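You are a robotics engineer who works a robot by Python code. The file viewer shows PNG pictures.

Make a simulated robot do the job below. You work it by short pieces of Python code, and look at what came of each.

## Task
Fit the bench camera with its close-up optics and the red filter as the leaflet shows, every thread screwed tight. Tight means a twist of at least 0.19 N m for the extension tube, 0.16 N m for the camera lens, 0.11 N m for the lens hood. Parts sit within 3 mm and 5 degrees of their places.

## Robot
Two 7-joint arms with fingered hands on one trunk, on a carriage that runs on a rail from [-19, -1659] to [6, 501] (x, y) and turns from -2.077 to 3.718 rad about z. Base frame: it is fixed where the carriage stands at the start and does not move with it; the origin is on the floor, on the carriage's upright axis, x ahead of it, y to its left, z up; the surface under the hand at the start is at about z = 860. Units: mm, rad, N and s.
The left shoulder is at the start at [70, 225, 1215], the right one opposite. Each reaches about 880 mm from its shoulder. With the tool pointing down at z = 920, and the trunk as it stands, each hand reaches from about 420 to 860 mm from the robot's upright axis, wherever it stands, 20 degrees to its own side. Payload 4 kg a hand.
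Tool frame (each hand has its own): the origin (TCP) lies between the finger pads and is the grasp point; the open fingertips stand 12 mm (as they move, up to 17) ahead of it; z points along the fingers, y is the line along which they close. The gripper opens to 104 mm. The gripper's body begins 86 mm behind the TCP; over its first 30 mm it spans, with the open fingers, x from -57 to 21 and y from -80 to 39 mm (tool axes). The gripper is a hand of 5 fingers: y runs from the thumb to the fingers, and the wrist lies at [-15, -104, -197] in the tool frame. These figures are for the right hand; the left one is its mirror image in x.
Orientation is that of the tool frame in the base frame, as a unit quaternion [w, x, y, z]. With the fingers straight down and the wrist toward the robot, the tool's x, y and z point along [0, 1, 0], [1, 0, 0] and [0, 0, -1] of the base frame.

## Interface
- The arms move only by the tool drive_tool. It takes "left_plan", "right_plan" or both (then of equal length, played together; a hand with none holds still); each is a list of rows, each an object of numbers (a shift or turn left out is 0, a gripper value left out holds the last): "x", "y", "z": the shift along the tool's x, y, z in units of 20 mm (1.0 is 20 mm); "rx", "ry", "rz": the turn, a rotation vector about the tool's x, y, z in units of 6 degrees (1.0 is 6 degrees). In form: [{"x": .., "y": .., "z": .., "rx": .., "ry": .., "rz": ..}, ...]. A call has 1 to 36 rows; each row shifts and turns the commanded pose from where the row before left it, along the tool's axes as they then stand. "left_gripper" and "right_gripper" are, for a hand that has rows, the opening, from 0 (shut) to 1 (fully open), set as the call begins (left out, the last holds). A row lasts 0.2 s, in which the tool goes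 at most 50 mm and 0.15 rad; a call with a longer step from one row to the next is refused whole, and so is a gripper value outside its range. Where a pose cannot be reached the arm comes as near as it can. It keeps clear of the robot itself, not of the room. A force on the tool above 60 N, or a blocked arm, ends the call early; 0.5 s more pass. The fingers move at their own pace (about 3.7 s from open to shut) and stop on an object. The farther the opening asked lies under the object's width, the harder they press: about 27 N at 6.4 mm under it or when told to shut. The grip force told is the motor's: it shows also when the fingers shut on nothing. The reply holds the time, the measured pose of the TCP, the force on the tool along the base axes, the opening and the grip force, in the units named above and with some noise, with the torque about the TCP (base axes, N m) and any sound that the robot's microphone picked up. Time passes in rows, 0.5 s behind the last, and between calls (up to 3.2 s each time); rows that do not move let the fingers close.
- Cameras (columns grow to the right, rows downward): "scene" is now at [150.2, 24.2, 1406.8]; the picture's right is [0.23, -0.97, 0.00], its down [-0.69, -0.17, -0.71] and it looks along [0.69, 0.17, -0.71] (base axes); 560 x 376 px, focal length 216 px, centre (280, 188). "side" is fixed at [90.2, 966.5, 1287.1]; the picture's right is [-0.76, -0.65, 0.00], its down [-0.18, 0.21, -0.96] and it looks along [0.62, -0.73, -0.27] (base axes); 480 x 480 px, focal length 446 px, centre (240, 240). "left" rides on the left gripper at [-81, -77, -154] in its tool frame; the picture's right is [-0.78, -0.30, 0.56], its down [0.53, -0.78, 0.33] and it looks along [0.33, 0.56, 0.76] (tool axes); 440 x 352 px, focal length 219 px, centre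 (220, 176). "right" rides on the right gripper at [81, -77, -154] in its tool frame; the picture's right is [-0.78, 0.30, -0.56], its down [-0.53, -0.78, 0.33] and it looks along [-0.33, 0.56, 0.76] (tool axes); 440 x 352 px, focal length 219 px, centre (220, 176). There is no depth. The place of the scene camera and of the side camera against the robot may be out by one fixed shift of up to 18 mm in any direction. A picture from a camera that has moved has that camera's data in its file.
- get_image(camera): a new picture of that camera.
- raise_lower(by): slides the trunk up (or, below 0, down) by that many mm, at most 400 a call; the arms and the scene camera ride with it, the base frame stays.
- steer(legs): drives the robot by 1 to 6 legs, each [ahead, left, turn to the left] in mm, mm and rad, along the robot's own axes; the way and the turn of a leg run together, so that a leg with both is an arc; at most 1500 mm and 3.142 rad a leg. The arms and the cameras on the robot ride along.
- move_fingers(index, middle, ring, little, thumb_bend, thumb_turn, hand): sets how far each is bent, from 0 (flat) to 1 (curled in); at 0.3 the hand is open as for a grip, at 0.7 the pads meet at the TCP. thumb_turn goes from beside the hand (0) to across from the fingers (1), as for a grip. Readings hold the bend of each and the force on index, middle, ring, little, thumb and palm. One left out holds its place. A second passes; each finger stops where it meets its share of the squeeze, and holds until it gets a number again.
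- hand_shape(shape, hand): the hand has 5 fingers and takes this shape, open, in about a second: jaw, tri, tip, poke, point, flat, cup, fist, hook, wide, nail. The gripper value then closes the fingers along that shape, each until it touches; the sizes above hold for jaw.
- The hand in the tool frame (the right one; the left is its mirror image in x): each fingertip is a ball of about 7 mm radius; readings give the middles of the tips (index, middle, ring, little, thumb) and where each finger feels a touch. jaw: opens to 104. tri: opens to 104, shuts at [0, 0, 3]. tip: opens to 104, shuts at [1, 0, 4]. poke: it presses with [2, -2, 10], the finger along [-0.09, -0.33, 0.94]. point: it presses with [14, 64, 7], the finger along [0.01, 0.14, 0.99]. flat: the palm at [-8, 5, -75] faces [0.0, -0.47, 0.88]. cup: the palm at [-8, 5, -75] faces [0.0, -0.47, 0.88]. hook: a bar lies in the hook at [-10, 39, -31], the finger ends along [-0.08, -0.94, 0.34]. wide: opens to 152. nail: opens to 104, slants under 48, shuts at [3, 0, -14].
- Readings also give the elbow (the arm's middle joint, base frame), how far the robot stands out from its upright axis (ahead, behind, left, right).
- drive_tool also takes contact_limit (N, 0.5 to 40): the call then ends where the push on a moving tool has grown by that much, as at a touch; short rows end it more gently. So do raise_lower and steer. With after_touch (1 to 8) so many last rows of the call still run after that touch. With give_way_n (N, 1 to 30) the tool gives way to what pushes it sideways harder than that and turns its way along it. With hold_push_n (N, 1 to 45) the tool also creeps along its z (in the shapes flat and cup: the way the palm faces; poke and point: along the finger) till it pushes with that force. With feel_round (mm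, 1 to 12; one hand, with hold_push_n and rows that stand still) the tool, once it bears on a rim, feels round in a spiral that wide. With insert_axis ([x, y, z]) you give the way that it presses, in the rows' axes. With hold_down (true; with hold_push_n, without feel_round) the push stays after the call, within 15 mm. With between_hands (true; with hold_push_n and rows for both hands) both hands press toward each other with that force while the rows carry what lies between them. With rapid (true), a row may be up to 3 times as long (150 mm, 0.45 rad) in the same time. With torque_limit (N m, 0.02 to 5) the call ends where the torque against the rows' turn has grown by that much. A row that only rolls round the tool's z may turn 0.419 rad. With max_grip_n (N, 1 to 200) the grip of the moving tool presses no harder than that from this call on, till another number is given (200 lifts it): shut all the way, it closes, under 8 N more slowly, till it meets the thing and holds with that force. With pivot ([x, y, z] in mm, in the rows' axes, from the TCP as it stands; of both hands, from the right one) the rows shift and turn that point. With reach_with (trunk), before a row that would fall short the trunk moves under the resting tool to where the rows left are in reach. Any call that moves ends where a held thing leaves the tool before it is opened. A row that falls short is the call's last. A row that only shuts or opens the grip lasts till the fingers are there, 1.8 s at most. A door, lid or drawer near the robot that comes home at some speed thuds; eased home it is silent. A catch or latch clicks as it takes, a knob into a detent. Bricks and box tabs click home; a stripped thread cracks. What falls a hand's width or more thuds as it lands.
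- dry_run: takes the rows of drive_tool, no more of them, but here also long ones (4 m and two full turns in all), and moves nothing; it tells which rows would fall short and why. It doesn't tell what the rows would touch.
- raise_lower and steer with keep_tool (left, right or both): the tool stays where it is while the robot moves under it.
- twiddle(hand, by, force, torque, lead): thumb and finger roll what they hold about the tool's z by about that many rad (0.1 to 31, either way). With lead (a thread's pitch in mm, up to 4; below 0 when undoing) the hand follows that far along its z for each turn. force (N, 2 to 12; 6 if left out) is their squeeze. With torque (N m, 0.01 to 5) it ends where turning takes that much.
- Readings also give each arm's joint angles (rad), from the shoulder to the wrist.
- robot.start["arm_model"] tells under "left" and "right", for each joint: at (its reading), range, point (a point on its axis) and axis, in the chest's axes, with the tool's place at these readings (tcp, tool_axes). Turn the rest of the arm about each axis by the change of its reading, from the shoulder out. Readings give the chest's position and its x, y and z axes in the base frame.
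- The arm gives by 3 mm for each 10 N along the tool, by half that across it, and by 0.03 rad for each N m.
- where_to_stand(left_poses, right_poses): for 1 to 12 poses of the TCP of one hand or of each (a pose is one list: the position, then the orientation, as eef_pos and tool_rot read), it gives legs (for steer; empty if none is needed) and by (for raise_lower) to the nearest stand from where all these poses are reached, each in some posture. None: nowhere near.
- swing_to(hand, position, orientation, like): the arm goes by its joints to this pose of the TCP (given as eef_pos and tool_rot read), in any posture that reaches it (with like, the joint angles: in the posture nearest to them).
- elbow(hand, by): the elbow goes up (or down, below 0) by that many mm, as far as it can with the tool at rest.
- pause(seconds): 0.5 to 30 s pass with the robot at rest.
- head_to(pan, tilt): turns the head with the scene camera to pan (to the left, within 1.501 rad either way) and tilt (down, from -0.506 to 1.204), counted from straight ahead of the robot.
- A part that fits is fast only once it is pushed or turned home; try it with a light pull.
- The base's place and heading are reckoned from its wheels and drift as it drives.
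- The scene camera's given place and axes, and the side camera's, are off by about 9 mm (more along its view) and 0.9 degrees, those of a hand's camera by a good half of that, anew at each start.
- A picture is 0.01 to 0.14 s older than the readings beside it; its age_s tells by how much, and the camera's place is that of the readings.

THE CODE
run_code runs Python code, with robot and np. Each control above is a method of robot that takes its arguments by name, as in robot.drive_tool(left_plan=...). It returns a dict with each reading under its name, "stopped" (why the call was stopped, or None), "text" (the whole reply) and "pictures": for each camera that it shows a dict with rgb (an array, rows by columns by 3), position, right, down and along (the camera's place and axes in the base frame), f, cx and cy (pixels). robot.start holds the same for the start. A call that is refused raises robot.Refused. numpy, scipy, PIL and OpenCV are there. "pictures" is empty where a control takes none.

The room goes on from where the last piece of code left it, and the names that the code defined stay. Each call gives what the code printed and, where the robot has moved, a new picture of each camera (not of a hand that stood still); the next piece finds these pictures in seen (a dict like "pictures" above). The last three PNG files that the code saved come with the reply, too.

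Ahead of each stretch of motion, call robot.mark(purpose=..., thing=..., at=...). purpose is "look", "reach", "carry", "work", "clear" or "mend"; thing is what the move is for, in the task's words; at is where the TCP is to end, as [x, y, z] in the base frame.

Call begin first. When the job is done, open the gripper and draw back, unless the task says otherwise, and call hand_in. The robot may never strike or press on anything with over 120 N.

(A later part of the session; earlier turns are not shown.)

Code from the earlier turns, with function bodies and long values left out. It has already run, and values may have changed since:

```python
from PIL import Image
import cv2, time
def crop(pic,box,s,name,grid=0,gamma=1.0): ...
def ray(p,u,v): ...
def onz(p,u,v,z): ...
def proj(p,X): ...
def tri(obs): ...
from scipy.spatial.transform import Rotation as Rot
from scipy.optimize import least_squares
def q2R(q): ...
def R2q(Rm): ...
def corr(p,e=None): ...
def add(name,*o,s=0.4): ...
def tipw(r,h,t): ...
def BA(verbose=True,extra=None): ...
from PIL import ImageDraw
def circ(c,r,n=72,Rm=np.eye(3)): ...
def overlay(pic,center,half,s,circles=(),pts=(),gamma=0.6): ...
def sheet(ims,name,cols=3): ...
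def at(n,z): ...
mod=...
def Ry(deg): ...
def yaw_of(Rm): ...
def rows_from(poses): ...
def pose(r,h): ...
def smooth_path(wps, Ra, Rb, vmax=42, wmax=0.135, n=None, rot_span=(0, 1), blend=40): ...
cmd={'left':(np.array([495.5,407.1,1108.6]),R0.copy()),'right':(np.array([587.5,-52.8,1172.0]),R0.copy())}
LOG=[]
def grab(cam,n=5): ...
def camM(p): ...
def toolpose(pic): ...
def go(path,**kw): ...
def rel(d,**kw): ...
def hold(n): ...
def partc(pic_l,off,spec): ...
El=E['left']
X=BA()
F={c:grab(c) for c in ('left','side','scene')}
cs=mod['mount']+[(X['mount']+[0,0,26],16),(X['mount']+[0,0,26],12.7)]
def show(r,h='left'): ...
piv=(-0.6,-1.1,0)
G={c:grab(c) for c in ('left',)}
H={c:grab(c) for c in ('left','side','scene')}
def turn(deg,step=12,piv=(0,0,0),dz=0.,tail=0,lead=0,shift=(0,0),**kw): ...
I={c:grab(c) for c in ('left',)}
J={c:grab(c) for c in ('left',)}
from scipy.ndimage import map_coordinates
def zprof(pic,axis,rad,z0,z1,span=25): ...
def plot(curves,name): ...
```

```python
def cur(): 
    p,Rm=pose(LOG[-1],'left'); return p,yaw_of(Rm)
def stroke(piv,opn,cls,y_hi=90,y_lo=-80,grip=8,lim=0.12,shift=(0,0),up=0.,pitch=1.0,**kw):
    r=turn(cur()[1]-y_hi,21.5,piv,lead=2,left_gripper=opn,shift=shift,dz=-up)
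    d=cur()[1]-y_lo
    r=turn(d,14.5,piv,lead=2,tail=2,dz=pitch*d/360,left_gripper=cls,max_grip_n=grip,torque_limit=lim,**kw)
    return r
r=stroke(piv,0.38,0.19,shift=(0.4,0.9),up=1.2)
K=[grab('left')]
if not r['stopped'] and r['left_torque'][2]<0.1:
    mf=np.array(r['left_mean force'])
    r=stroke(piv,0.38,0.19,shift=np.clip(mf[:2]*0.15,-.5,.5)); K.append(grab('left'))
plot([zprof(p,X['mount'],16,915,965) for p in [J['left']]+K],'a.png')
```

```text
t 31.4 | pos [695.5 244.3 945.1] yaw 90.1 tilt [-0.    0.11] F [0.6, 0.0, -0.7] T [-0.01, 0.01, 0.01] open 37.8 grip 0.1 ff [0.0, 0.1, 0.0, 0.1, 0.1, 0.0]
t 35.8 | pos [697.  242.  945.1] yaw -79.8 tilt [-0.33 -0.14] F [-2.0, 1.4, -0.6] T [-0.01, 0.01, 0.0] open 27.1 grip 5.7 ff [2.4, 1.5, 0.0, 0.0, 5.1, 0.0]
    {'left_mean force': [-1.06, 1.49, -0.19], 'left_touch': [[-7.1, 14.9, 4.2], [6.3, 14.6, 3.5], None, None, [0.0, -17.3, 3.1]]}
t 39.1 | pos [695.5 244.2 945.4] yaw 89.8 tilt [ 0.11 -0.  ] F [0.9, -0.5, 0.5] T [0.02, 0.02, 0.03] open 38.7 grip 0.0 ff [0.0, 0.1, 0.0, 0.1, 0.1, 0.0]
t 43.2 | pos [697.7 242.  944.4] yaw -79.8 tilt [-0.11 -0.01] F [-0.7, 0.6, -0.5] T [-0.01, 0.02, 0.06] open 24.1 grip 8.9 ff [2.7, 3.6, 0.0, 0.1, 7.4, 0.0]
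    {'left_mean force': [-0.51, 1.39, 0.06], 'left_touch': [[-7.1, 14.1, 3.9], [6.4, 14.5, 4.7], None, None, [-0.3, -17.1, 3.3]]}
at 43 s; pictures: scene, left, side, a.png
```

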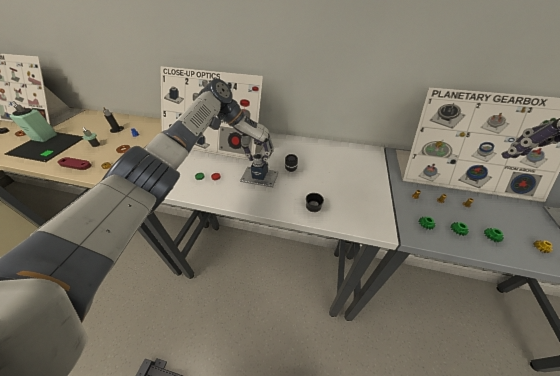

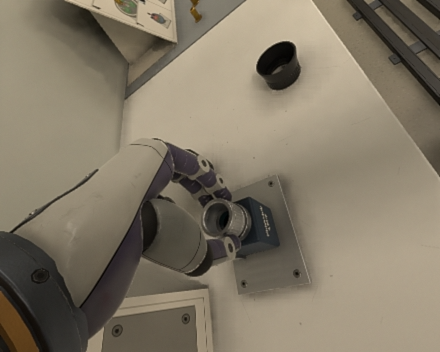

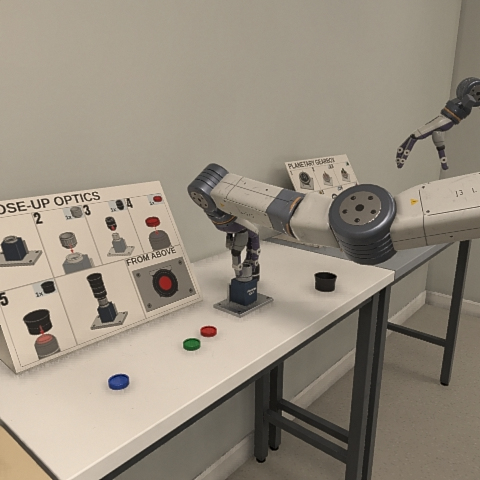

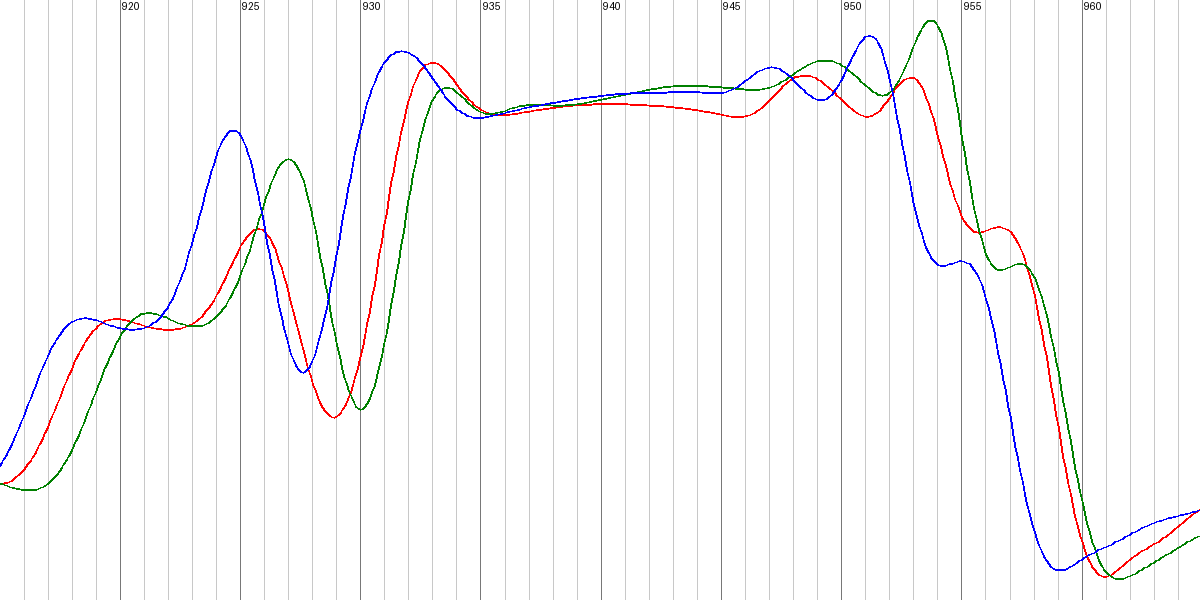

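```python
for i in range(2):
    mf=np.array(r['left_mean force'])
    r=stroke(piv,0.38,0.17,shift=np.clip(mf[:2]*0.15,-.5,.5),up=0.5,pitch=0.8); K.append(grab('left'))
    if r['stopped'] or r['left_torque'][2]>0.1: break
plot([zprof(p,X['mount'],16,912,962) for p in K],'a.png')
overlay(K[-1],X['mount']+[0,0,15],40,8,[]).save('b.png')
```

```text
t 46.4 | pos [694.4 245.8 947.1] yaw 90.0 tilt [0.46 0.34] F [1.2, -0.1, -0.3] T [0.01, -0.02, -0.01] open 38.5 grip 0.1 ff [0.0, 0.1, 0.0, 0.0, 0.0, 0.0]
t 50.7 | pos [697.  242.8 945.2] yaw -80.0 tilt [-0.22 -0.13] F [1.0, -0.3, 0.6] T [0.01, -0.02, 0.04] open 25.7 grip 6.0 ff [3.1, 3.6, 0.0, 0.0, 6.1, 0.0]
    {'left_mean force': [1.71, 1.13, 0.09], 'left_touch': [[-7.5, 14.7, 3.4], [5.7, 14.6, 3.9], None, None, [0.4, -16.6, 3.2]]}
t 53.9 | pos [696.1 244.2 948.3] yaw 89.8 tilt [0.23 0.11] F [-0.4, -0.1, -0.5] T [0.01, 0.01, 0.03] open 39.3 grip 0.0 ff [0.1, 0.1, 0.1, 0.1, 0.0, 0.0]
t 58.0 | pos [695.5 241.9 946.1] yaw -80.5 tilt [-0.1  -0.12] F [2.8, 1.8, 0.6] T [-0.01, -0.02, 0.02] open 26.0 grip 8.6 ff [3.1, 3.5, 0.0, 0.0, 7.8, 0.1]
    {'left_mean force': [1.61, 2.6, 0.09], 'left_touch': [[-7.3, 13.9, 3.1], [7.0, 14.4, 3.2], None, None, [1.2, -16.6, 3.3]]}
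at 58 s; pictures: scene, side, a.png, b.png
```

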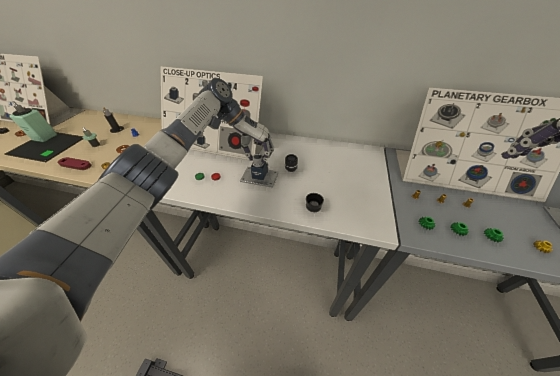

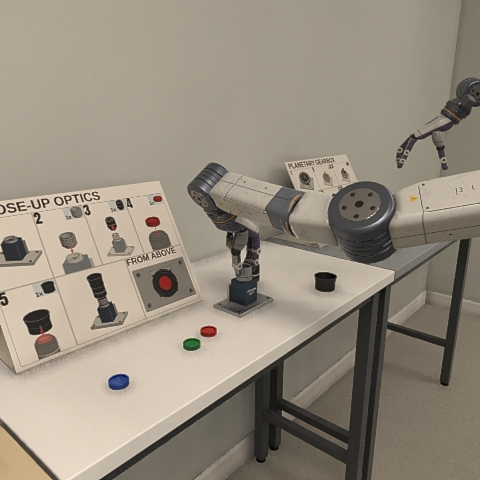

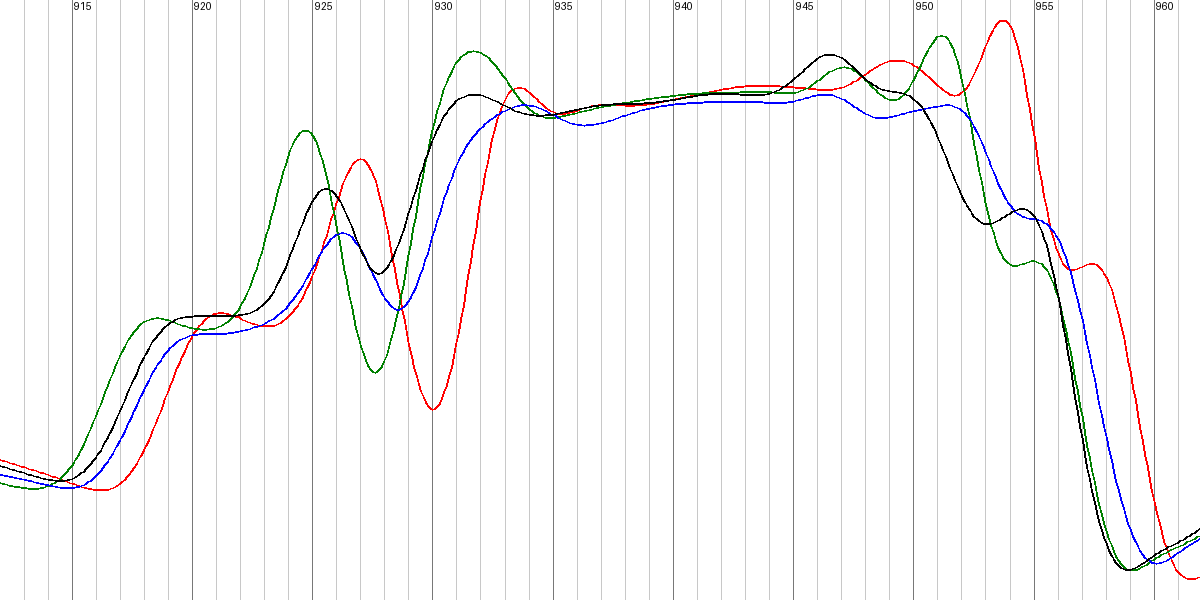

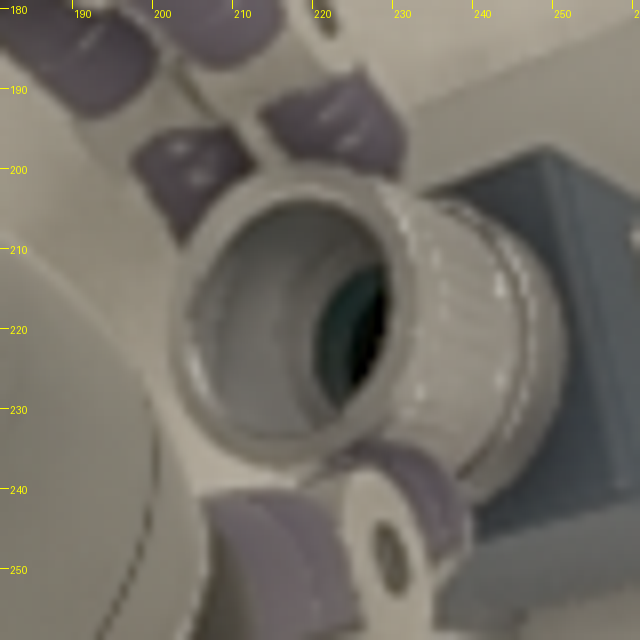

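```python
for i in range(3):
    mf=np.array(r['left_mean force'])
    r=stroke(piv,0.38,0.17,shift=np.clip(mf[:2]*0.15,-.5,.5),up=0.0,pitch=0.9); K.append(grab('left'))
    if r['stopped'] or r['left_torque'][2]>0.09: break
plot([zprof(p,X['mount'],16,912,962) for p in K[3:]],'a.png')
overlay(K[-1],X['mount']+[0,0,15],40,8,[]).save('b.png')
```

```text
t 61.2 | pos [695.2 245.3 946.6] yaw 90.3 tilt [0.11 0.11] F [0.1, 0.4, 0.0] T [-0.01, 0.0, -0.03] open 39.3 grip 0.0 ff [0.0, 0.0, 0.0, 0.0, 0.0, 0.0]
t 65.5 | pos [695.5 243.9 946.8] yaw -79.8 tilt [0.11 0.01] F [-1.3, 2.1, 0.6] T [-0.04, -0.01, 0.03] open 27.6 grip 7.6 ff [2.1, 1.2, 0.0, 0.0, 4.7, 0.0]
    {'left_mean force': [-1.78, 1.17, 0.46], 'left_touch': [[-7.1, 15.0, 3.5], [5.3, 16.4, 2.3], None, None, [-0.8, -16.4, 3.2]]}
t 68.7 | pos [695.9 243.6 947.5] yaw 89.9 tilt [0.23 0.11] F [0.1, 1.1, -0.2] T [0.01, 0.01, 0.03] open 40.1 grip 0.0 ff [0.0, 0.0, 0.0, 0.0, 0.1, 0.1]
t 72.8 | pos [696.1 241.  945.9] yaw -42.9 tilt [ 0.2  -0.16] F [-2.3, -1.8, -0.8] T [0.01, 0.03, 0.1] open 26.4 grip 8.6 ff [2.7, 4.6, 0.0, 0.0, 8.2, 0.0]
   STOP stopped in row 12 (left hand): the torque grew by the amount asked; the commanded pose is now the measured one
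    {'left_touch': [[-4.7, 14.6, 4.5], [7.2, 13.8, 4.3], None, None, [-0.1, -18.3, 2.9]]}
at 73 s; pictures: scene, left, side, a.png, b.png
```

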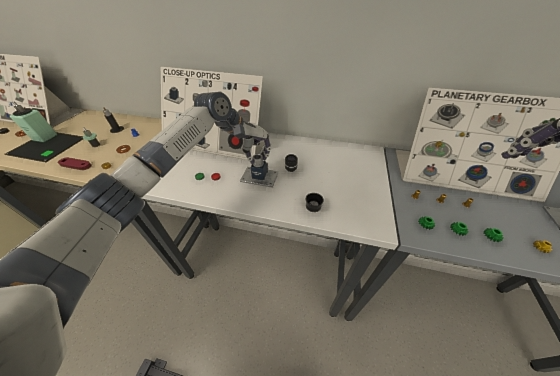

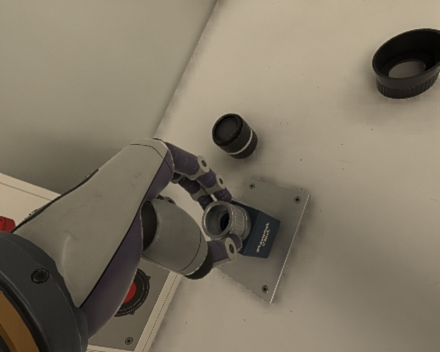

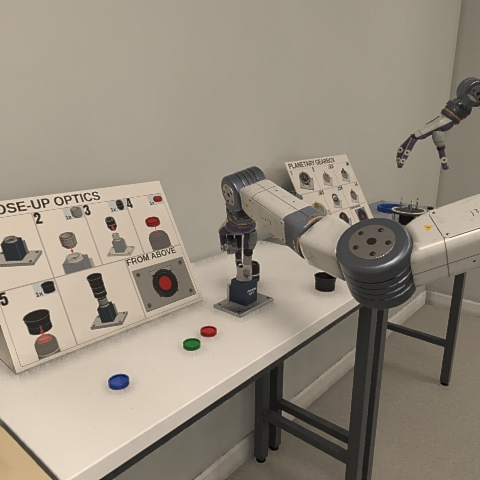

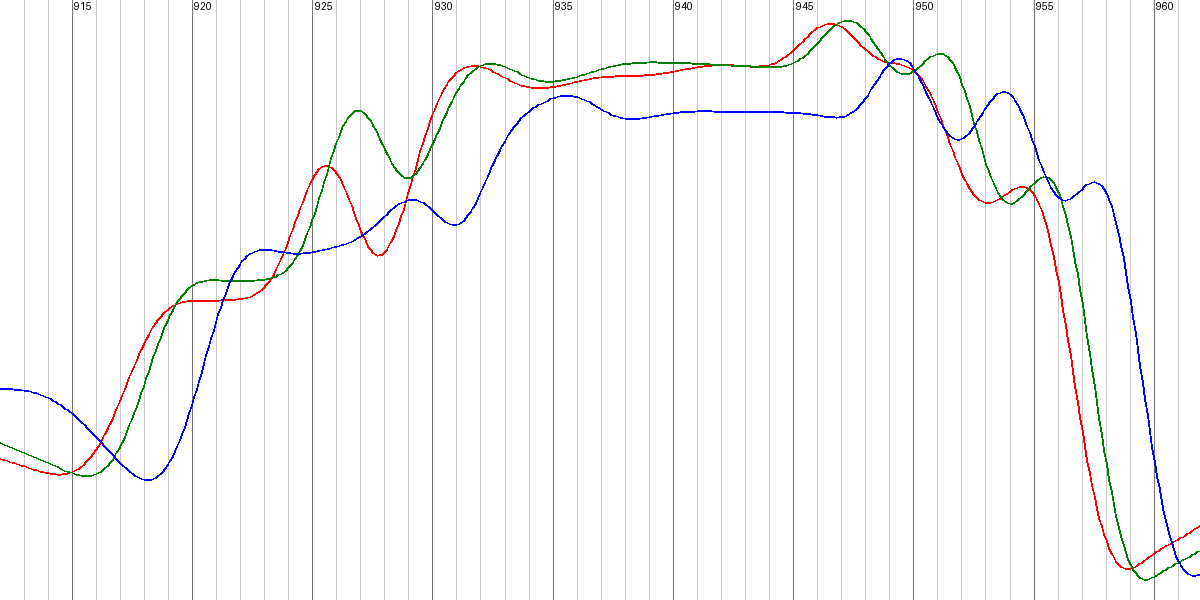

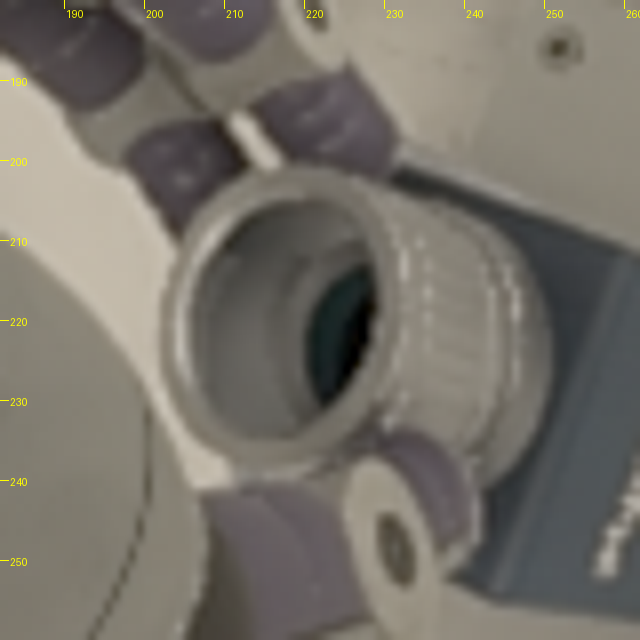

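```python
r=turn(36,1.5,piv,lead=3,tail=2,left_gripper=0.0,max_grip_n=22,torque_limit=0.18)
print(r['text'][:400])
```

```text
t 77.4 | pos [695.6 241.4 946. ] yaw -53.3 tilt [ 0.04 -0.47] F [-3.9, -1.6, -0.2] T [0.0, 0.0, 0.29] open 21.8 grip 21.9 ff [8.2, 13.6, 0.0, 0.0, 23.6, 0.0]
   STOP stopped in row 11 (left hand): the torque grew by the amount asked; the commanded pose is now the measured one
    {'left_touch': [[-6.6, 13.0, 4.9], [7.3, 14.2, 3.8], None, None, [0.5, -16.5, 3.0]]}
clock: 77.4
left_eef_pos: [695.6, 241.4, 946.0]
left_tool_rot: [0.004, 0.949, 0.315, -0.001]
left_contact_force: [-3.9, -1.6, -0.2]
left_torque: [0.0, 0.0, 0.29]
left_opening: 21.8
left_grasp_force: 21.9
left_shape: tri
left_bend: [0.62, 0.62, 1.0, 1.0, 0.59, 1.0]
left_finger forces: [8.2, 13.6, 0.0, 0.0, 23.6, 0.0]
left_fingertips: [[-9.2, 17.0, 3.7], [8.1, 18.1, 3.2], [24.7, -3.9, -66.2], [37.5,
at 77 s; pictures: scene, left, side
```

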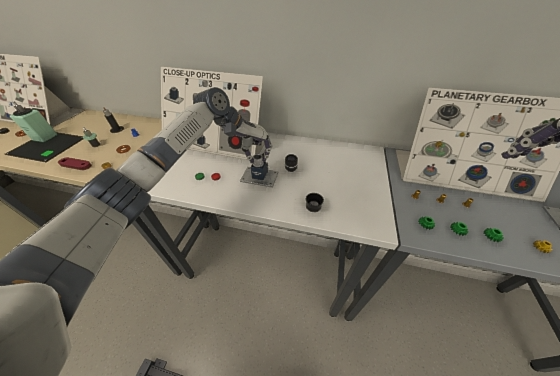

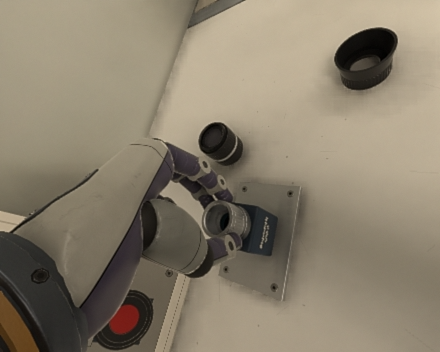

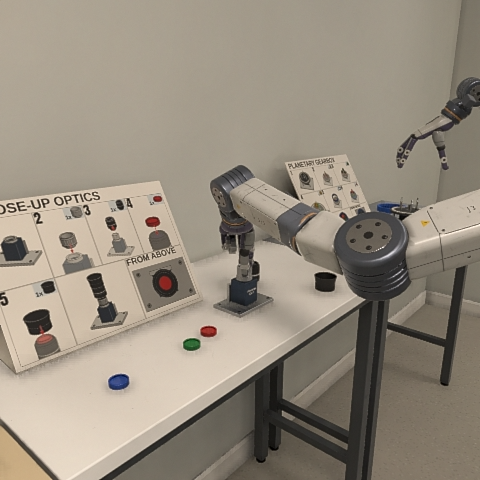

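```python
N1=grab('left')
def darkspot(pic,uv,rad=5):
    g=cv2.GaussianBlur(pic['rgb'].mean(2),(0,0),0.8)-cv2.GaussianBlur(pic['rgb'].mean(2),(0,0),3)
    u,v=int(uv[0]),int(uv[1]); w=g[v-rad:v+rad+1,u-rad:u+rad+1]; j,i=np.unravel_index(w.argmin(),w.shape); u+=i-rad; v+=j-rad
    du=(g[v,u-1]-g[v,u+1])/(2*(g[v,u-1]-2*g[v,u]+g[v,u+1])); dv=(g[v-1,u]-g[v+1,u])/(2*(g[v-1,u]-2*g[v,u]+g[v+1,u]))
    return np.array([u+.5+du,v+.5+dv]),g[v,u]
for pic,ks in ((F['left'],('bl','br','fr')),(I['left'],('bl','br','fr')),(G['left'],('fl','br','fr')),(H['left'],('fl','bl','fr')),(K[1],('fl','bl','fr')),(K[3],('fl','bl','fr')),(N1,('fl','bl','fr','br'))):
    for k in ks:
        uv0=proj(corr(pic),X[k]); uv,s_=darkspot(pic,uv0); print(k,(uv-uv0).round(1),round(s_),end='; ')
        add(k,(pic,*uv),s=1.2)
    print()
X=BA()
mod['lens']=[(X['lens'],20.3),(X['lens'],16.8),(X['lens']-[0,0,26],22)]
mod['hood']=[(X['hood'],27.3),(X['hood']-[0,0,32],24.5)]
mod['red']=[(X['red']+[0,0,3.5],16),(X['red']-[0,0,3.5],16)]
sheet([overlay(p,X['lens']-[0,0,15],35,7,mod['lens'],gamma=.5) for p in (G['left'],N1)]+[overlay(El,X['lens'],40,6,mod['lens'],gamma=.5)]+[overlay(p,X['hood']-[0,0,15],35,7,mod['hood'],gamma=.5) for p in (K[3],N1)]+[overlay(G['left'],X['red'],20,12,mod['red'])],'a.png')
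```

```text
bl [-0.5 -0.8] -61; br [-0.5 -0.4] -36; fr [-0.5 -0.2] -63; 
bl [-1.7 -0.1] -67; br [-2.2  0.1] -38; fr [-1.9  0.5] -68; 
fl [-1.   0.4] -51; br [-0.5 -0.6] -40; fr [-0.3 -0.3] -43; 
fl [ 0.7 -0.4] -45; bl [ 0.1 -0.5] -41; fr [-0.2 -0.6] -41; 
fl [ 1.6 -0.4] -42; bl [ 1.  -0.3] -43; fr [ 0.7 -0.4] -40; 
fl [ 1.  -0.5] -43; bl [ 0.6 -0.5] -42; fr [ 0.2 -0.5] -43; 
fl [ 1.2 -1.7] -43; bl [ 0.9 -1.4] -42; fr [ 0.5 -1.4] -44; br [ 0.5 -1.1] -35; 
cost 21.66188657333604 154
scene [-9.6 10.9 18.9] [-0.27 -0.09  0.52] sd [3.1 2.7 1.9]
side [-9.2  4.6  5.9] [-0.15  0.51  0.01] sd [2.2 2.5 3.3]
left [-2.2 -3.7 -7.9] [-0.11  0.05 -0.06] sd [0.7 0.9 0.8]
right [1.8 6.5 0.6] [-0.25  0.16 -0.01] sd [2.4 3.6 2.2]
bl [726.7 292.2 869.4] [0.5 0.5 0.9]
blue [651.4 613.6 864.7] [1.3 1.3 1.2]
br [725.  191.9 869.5] [0.5 0.4 0.9]
fl [666.6 293.1 869.4] [0.5 0.5 0.9]
fr [665.  192.8 869.4] [0.4 0.4 0.9]
green [649.  453.4 864.7] [1.  0.8 1.2]
held1 [698.4 240.7 979.6] [0.5 0.6 0.9]
hood [603.9  37.2 893. ] [0.9 1.1 1.6]
lens [759.4 139.4 916.9] [0.7 0.6 1.7]
lf1 [814.4 371.8 920.7] [1.  0.9 1.3]
lf2 [ 883.5  342.3 1043.2] [1.7 1.  1.4]
lf3 [ 929.3  687.2 1132. ] [33.6 25.   9.7]
lf4 [ 926.7  280.8 1124.9] [3.2 2.2 2. ]
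mount [696.3 241.9 930.4] [0.5 0.5 0.9]
red [660.8 395.6 864.7] [0.9 0.7 1.2]
t_br [ 991.8 -212.9  857.4] [5.  2.5 3.5]
t_fl [534.2 777.5 857.4] [2.6 4.8 3.5]
tube [635.5 -53.3 886.9] [0.7 0.6 1.3]
at 77 s; pictures: a.png
```

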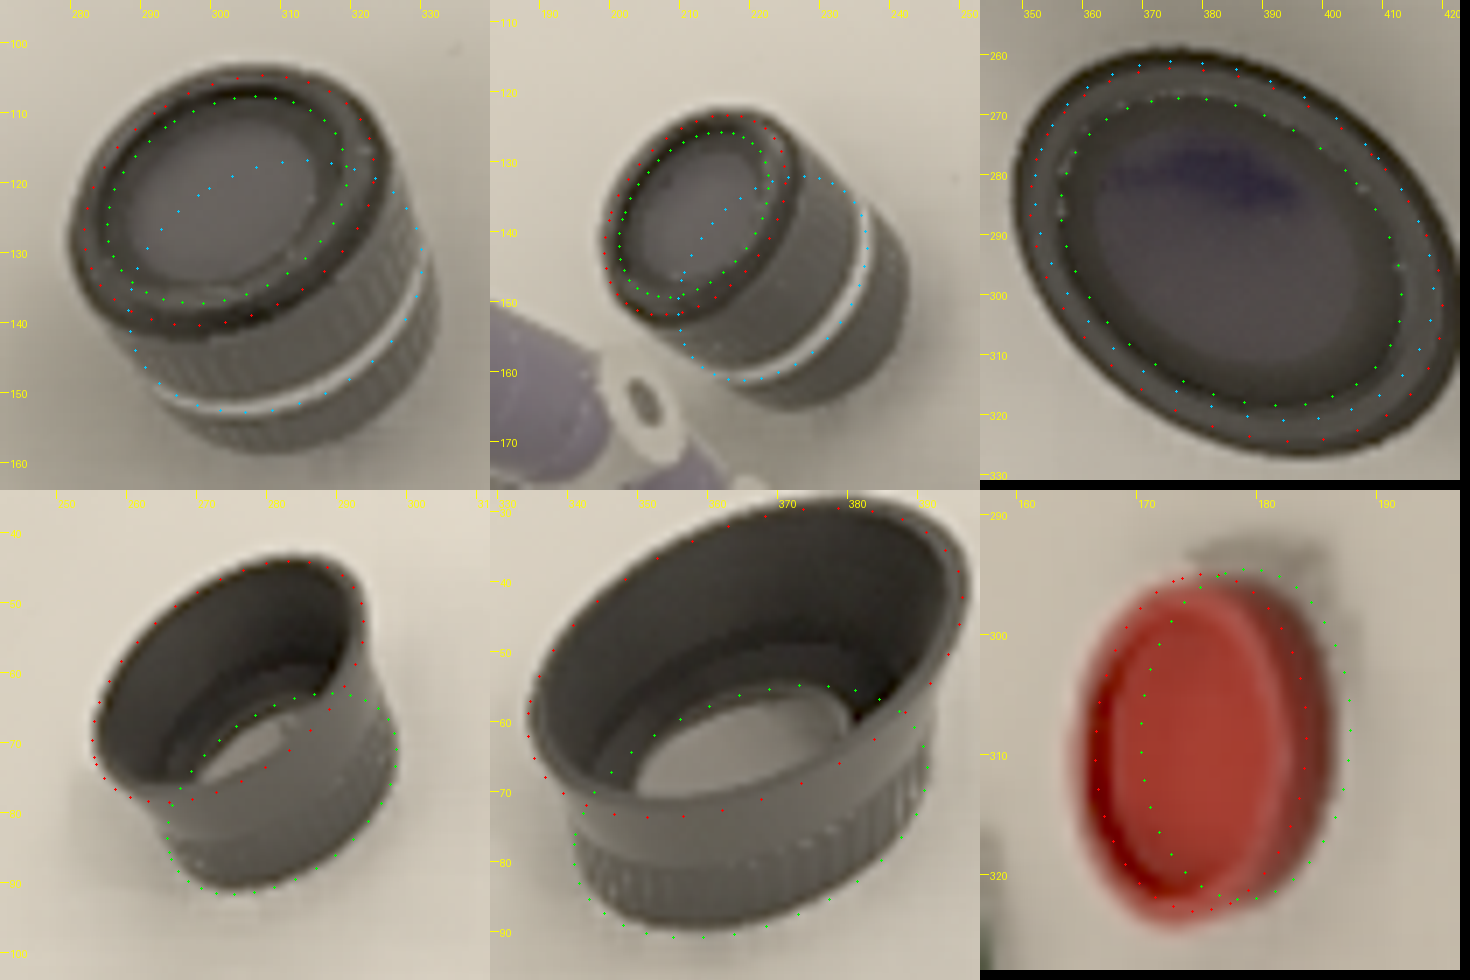

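```python
robot.mark(purpose='clear',thing='extension tube',at=[696,242,985])
cmd['left']=pose(LOG[-1],'left')
r=go(hold(1),left_gripper=0.45)
robot.mark(purpose='reach',thing='camera lens',at=[760,139.8,903.5])
p,Rm=cmd['left']
path=smooth_path([p,[p[0],p[1],995],[760,139.8,995],[760,139.8,903.5]],Rm,Ry(10),blend=45,vmax=30,rot_span=(0.08,0.8))
print(len(path),robot.dry_run(left_plan=rows_from(path))['text'])
r=go(path+[path[-1]],left_gripper=0.6)
O={c:grab(c) for c in ('left','side')}
tips=[tipw(r,'left',t) for t in r['left_fingertips']]
sheet([overlay(O['left'],X['lens']-[0,0,15],50,7,mod['lens'],tips),overlay(O['side'],X['lens']-[0,0,15],25,14,mod['lens'],tips)],'a.png',2)
```

```text
t 79.0 | pos [696.1 241.3 946. ] yaw -53.6 tilt [-0.11 -0.4 ] F [-0.1, -0.6, -0.5] T [-0.02, 0.0, -0.01] open 47.0 grip 0.1 ff [0.1, 0.1, 0.0, 0.1, 0.0, 0.0]
    {'left_mean force': [-0.82, -0.47, -0.13]}
15 every row is in reach
left fingertips at the last pose, as now bent (base frame): [[791.0, 136.0, 900.0], [789.0, 153.0, 900.0], [749.0, 163.0, 960.0], [746.0, 175.0, 967.0], [728.0, 135.0, 901.0]]
t 82.2 | pos [759.5 140.  905.1] yaw 9.8 tilt [-0.32 -0.03] F [0.0, -0.1, -0.2] T [0.01, 0.01, -0.03] open 62.9 grip 0.2 ff [0.0, 0.0, 0.0, 0.1, 0.0, 0.1]
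at 82 s; pictures: scene, left, side, a.png
```

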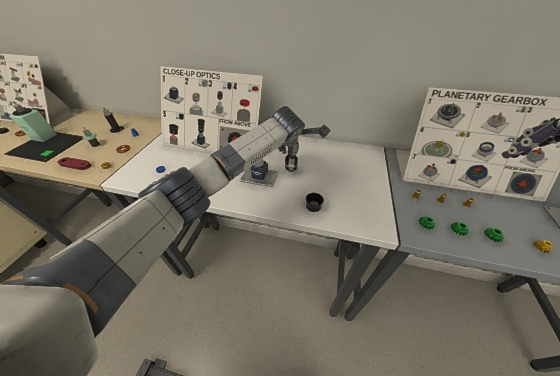

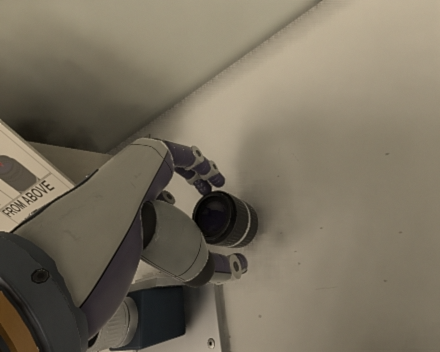

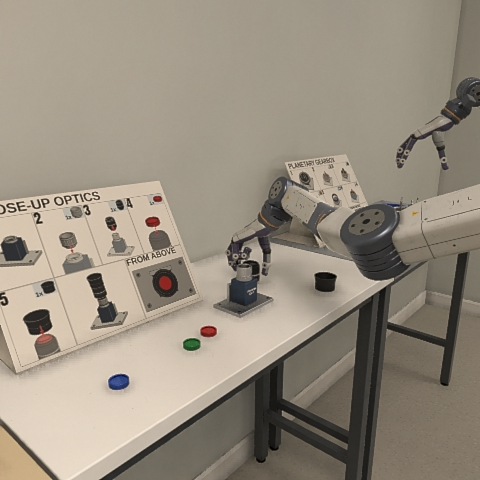

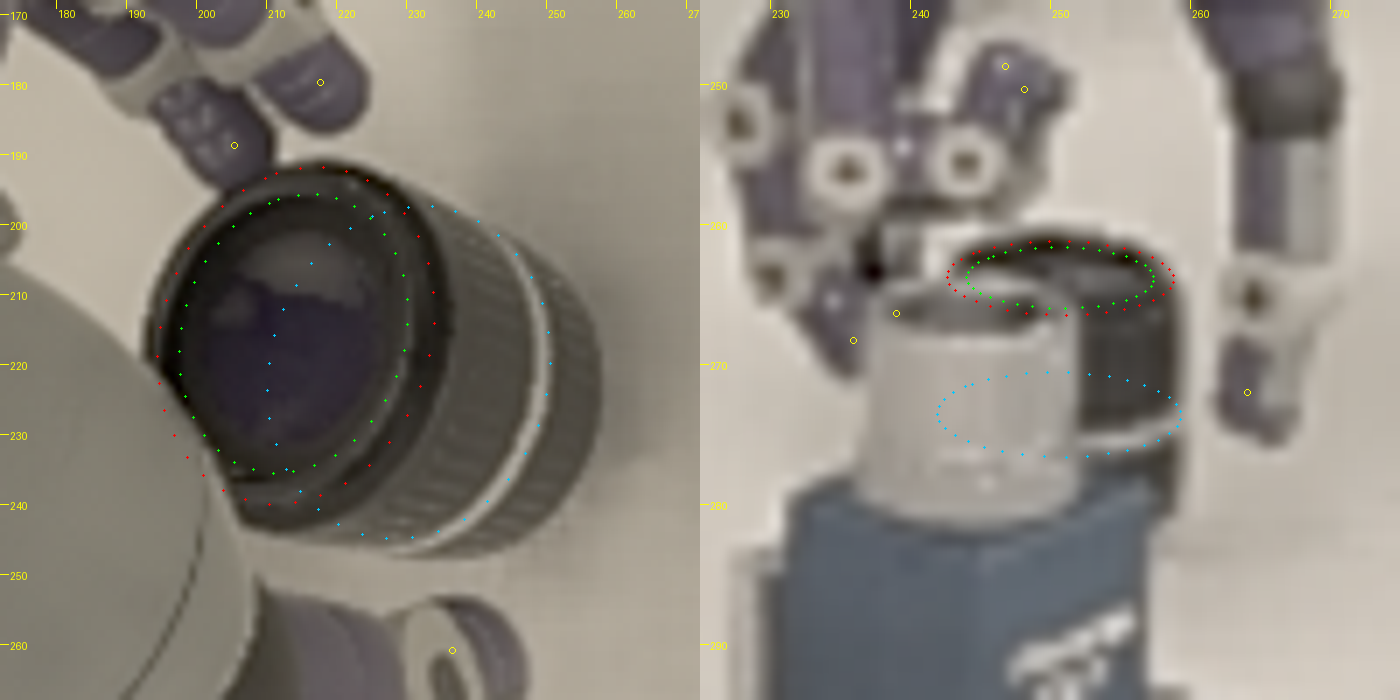

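```python
r=go(hold(2),left_gripper=0.0,max_grip_n=14); print(r['left_fingertips'])
assert r['left_grasp_force']>5 and r['left_opening']>33
zpick=pose(r,'left')[0][2]
robot.mark(purpose='carry',thing='camera lens',at=[695.8,243.5,995])
p,Rm=cmd['left']
path=smooth_path([p,[p[0],p[1],1028],[696.2,243.3,1014]],Rm,Ry(88),blend=55,vmax=32,rot_span=(0.12,1))
print(len(path),robot.dry_run(left_plan=rows_from(path))['text'])
r=go(path+[path[-1]]); print(r['left_fingertips'],r['left_joint angles'],r['chest position'])
Q={c:grab(c) for c in ('left','side','scene')}
TT=X['mount']+[0,0,21.3]
cs=[(TT,16),(TT,12.7)]+partc(Q['left'],(-0.4,-0.6),[(-12,16.8),(13,22),(44.5,12.5)])
overlay(Q['left'],TT,70,8,cs,[X[k] for k in('fl','fr','bl','br')]).save('a.png')
sheet([overlay(Q[c],TT+[0,0,25],32,11,cs) for c in ('side','scene')],'b.png',2)
```

```text
t 84.1 | pos [759.8 140.1 905.2] yaw 9.8 tilt [-0.32 -0.03] F [0.0, 1.0, -0.6] T [0.02, 0.0, 0.0] open 38.5 grip 14.4 ff [6.9, 6.9, 0.0, 0.1, 13.2, 0.1]
    {'left_mean force': [0.1, -0.02, -0.11], 'left_touch': [[-7.4, 20.3, 4.5], [6.7, 21.0, 3.6], None, None, [0.0, -23.3, 3.1]]}
[[-9.2, 24.2, 3.5], [7.7, 25.9, 4.2], [25.1, -7.7, -62.2], [36.8, -6.8, -66.9], [0.4, -27.8, 3.0]]
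15 every row is in reach
left fingertips at the last pose, as now bent (base frame): [[707.0, 268.0, 1011.0], [690.0, 270.0, 1011.0], [672.0, 237.0, 1077.0], [661.0, 238.0, 1082.0], [696.0, 216.0, 1012.0]]
t 87.5 | pos [ 698.   242.9 1014. ] yaw 87.7 tilt [-0.34  0.12] F [-0.1, 0.1, -1.2] T [-0.02, 0.04, 0.0] open 37.2 grip 13.9 ff [6.8, 6.6, 0.1, 0.0, 13.3, 0.1]
    {'left_touch': [[-7.1, 20.8, 4.6], [7.1, 21.3, 3.7], None, None, [-1.8, -22.6, 2.6]]}
[[-9.2, 24.2, 3.5], [7.7, 25.9, 4.2], [25.1, -5.0, -64.2], [37.3, -6.2, -69.8], [0.4, -27.8, 3.0]] [1.403, 0.253, -1.175, 0.874, 0.6, -2.011, 1.901] [0.2, 0.2, 1216.0]
at 87 s; pictures: scene, left, side, a.png, b.png
```

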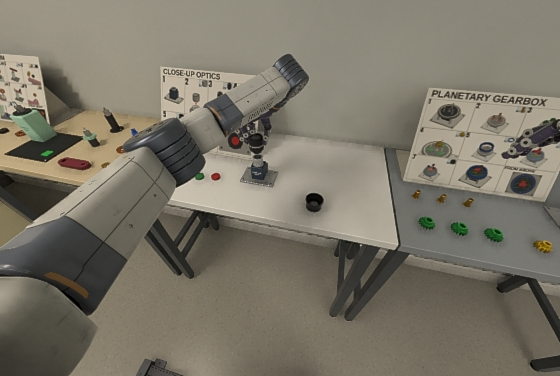

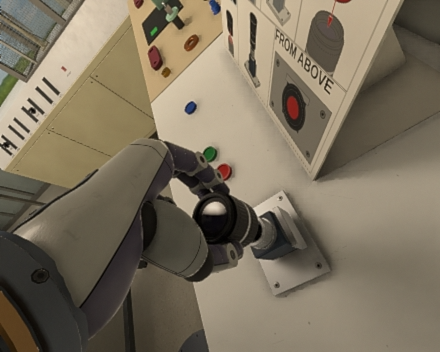

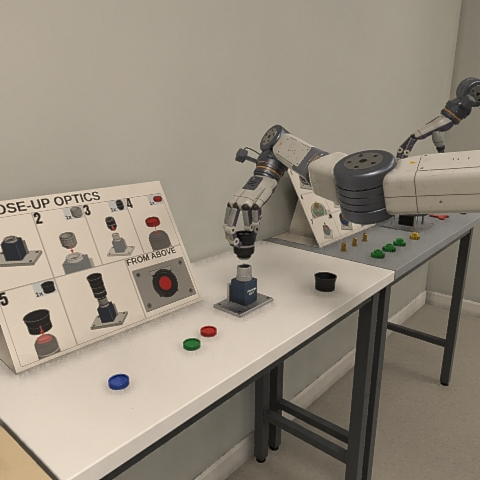

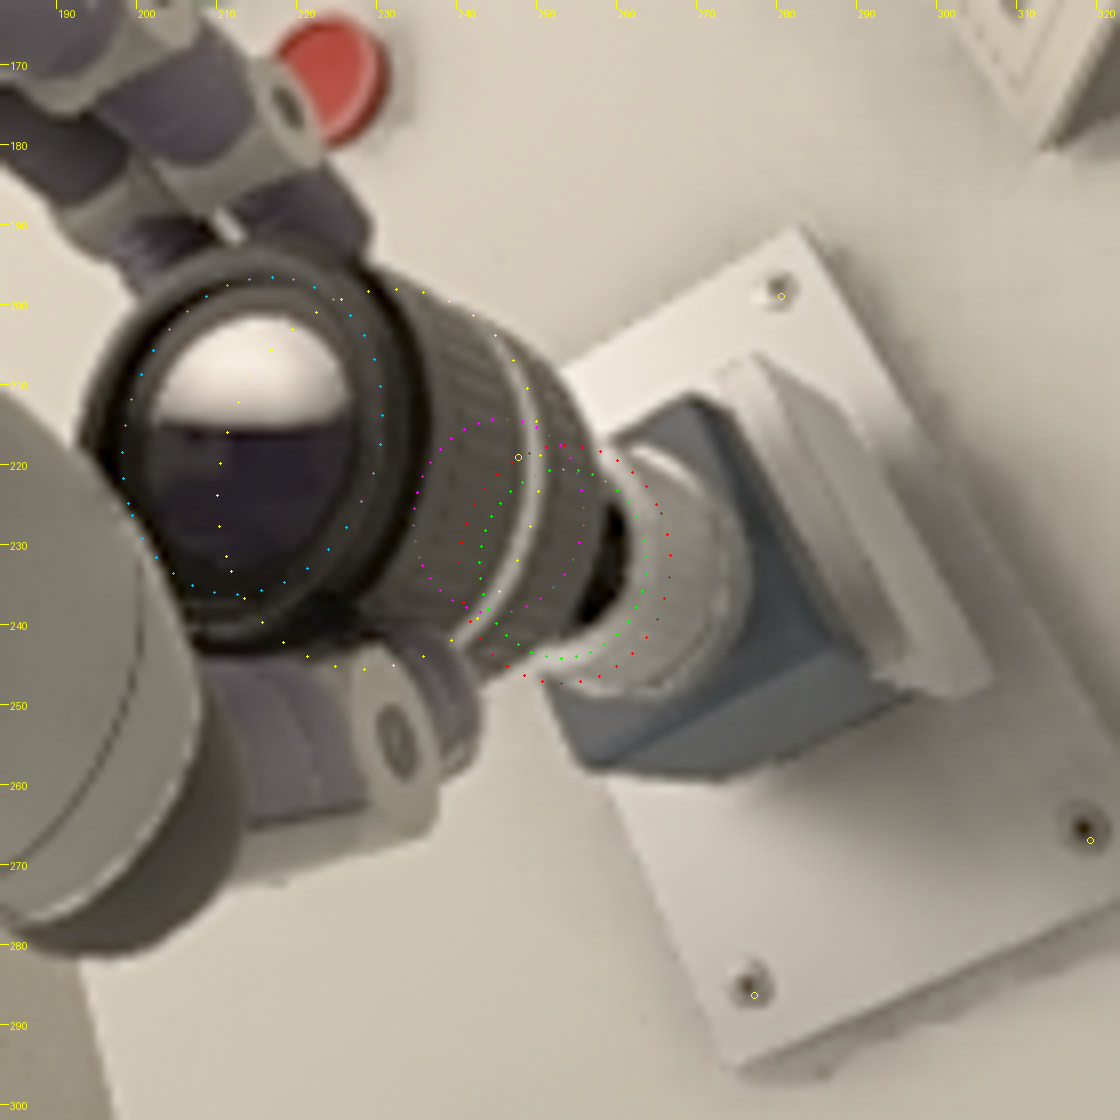

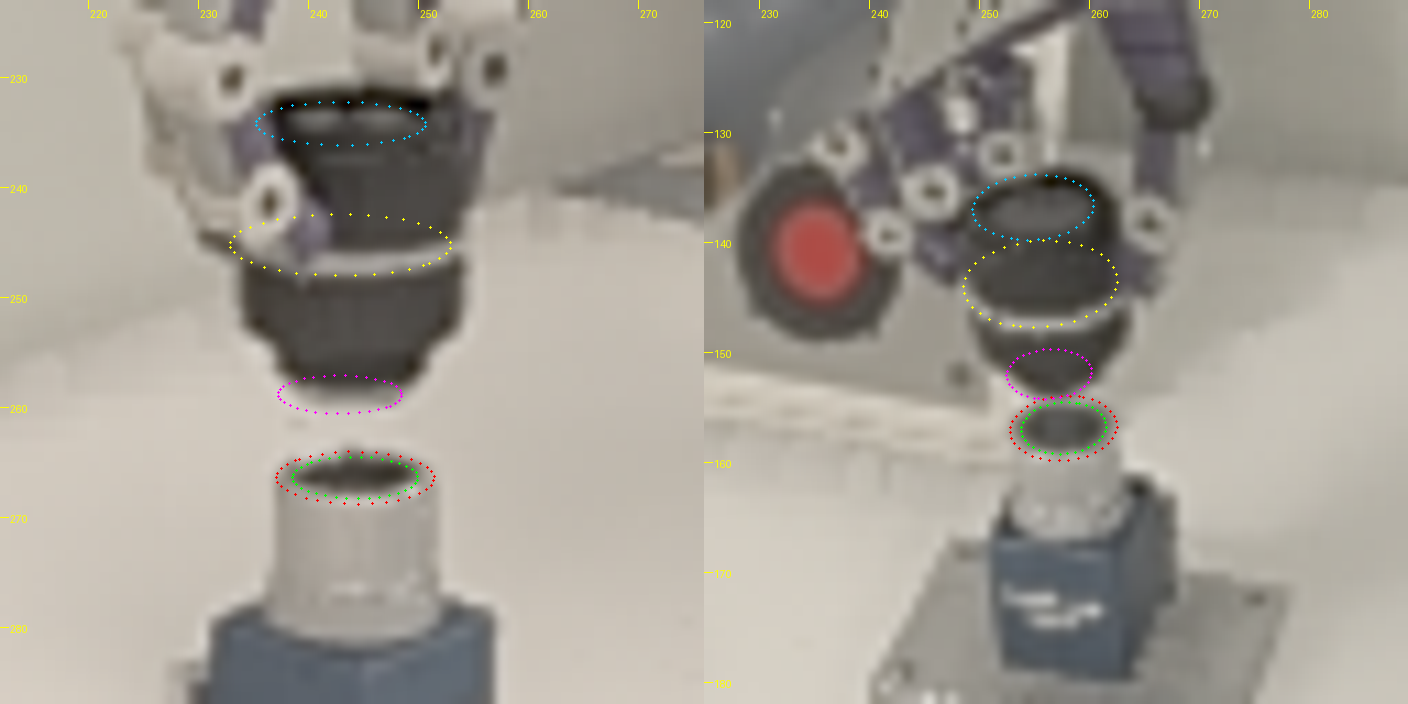

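```python
def pnp(pic,ks,verbose=True):
    p=corr(pic); uv=np.array([darkspot(pic,proj(p,X[k]))[0] for k in ks]); Xs=np.array([X[k] for k in ks]); tcp=toolpose(pic)[0]
    def mk(e,base):
        q=dict(base); Rm=Rot.from_rotvec(e[3:]).as_matrix(); q['position']=tcp+Rm@(np.array(base['position'])-tcp)+e[:3]
        for k in('right','down','along'): q[k]=Rm@np.array(base[k])
        return q
    s=least_squares(lambda e:np.concatenate([((proj(mk(e,p),Xs)-uv)/0.25).ravel(),e[:3]/1.5,e[3:]/0.003]),np.zeros(6))
    if verbose: print('pnp shift',s.x[:3].round(2),np.degrees(s.x[3:]).round(2),'cost %.1f'%s.cost,'tcp',(tcp+s.x[:3]).round(1))
    return mk(s.x,pic)
for nm,pp in (('E',El),('F',F['left']),('I',I['left']),('Q',Q['left'])): print(nm,end=' '); pnp(pp,('bl','br','fr'))
pnp(G['left'],('fl','br','fr')); pnp(H['left'],('fl','bl','fr')); pnp(N1,('fl','bl','fr','br'))
r=go(rel([-1.9,1.9,-14.5],vmax=7)+[])
Q2={c:grab(c) for c in ('left','side','scene')}
ql=pnp(Q2['left'],('bl','br','fr'))
cs=[(TT,16),(TT,12.7)]+partc(ql,(-0.4,-0.6),[(-12,16.8),(13,22),(44.5,12.5)])
sheet([overlay(ql,TT+[0,0,25],50,7,cs)]+[overlay(Q2[c],TT+[0,0,20],25,14,cs) for c in ('side','scene')],'b.png',2)
```

```text
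E pnp shift [-0.3   0.15 -0.  ] [0.04 0.01 0.06] cost 1.5 tcp [697.6 242.8 975.2]
F pnp shift [-0.41 -0.15 -1.25] [-0.    0.02  0.05] cost 1.1 tcp [695.  244.3 950.7]
I pnp shift [ 1.26 -0.49 -1.5 ] [ 0.   -0.    0.01] cost 1.9 tcp [695.4 243.1 946.9]
Q pnp shift [-0.33 -1.35 -0.68] [-0.02  0.01  0.05] cost 1.9 tcp [ 697.1  244.3 1013.8]
pnp shift [-0.12 -0.2  -1.84] [-0.03 -0.01  0.01] cost 1.0 tcp [697.4 242.8 950.4]
pnp shift [-0.12 -0.08 -0.37] [ 0.03  0.   -0.06] cost 0.6 tcp [697.4 240.6 950. ]
pnp shift [-0.14  1.27  0.84] [ 0.04  0.01 -0.06] cost 0.8 tcp [695.9 240.8 946.5]
t 88.5 | pos [ 695.2  247.  1000.7] yaw 87.6 tilt [-0.34  0.12] F [0.2, -0.5, -0.2] T [-0.01, -0.01, -0.01] open 37.2 grip 14.3 ff [6.8, 6.6, 0.0, 0.0, 13.3, 0.0]
    {'left_touch': [[-7.5, 21.0, 3.3], [7.5, 20.6, 4.2], None, None, [-1.1, -22.6, 3.0]]}
pnp shift [-1.19 -0.24 -0.4 ] [0.03 0.02 0.03] cost 1.4 tcp [ 695.1  246.1 1000. ]
at 89 s; pictures: scene, left, side, b.png
```

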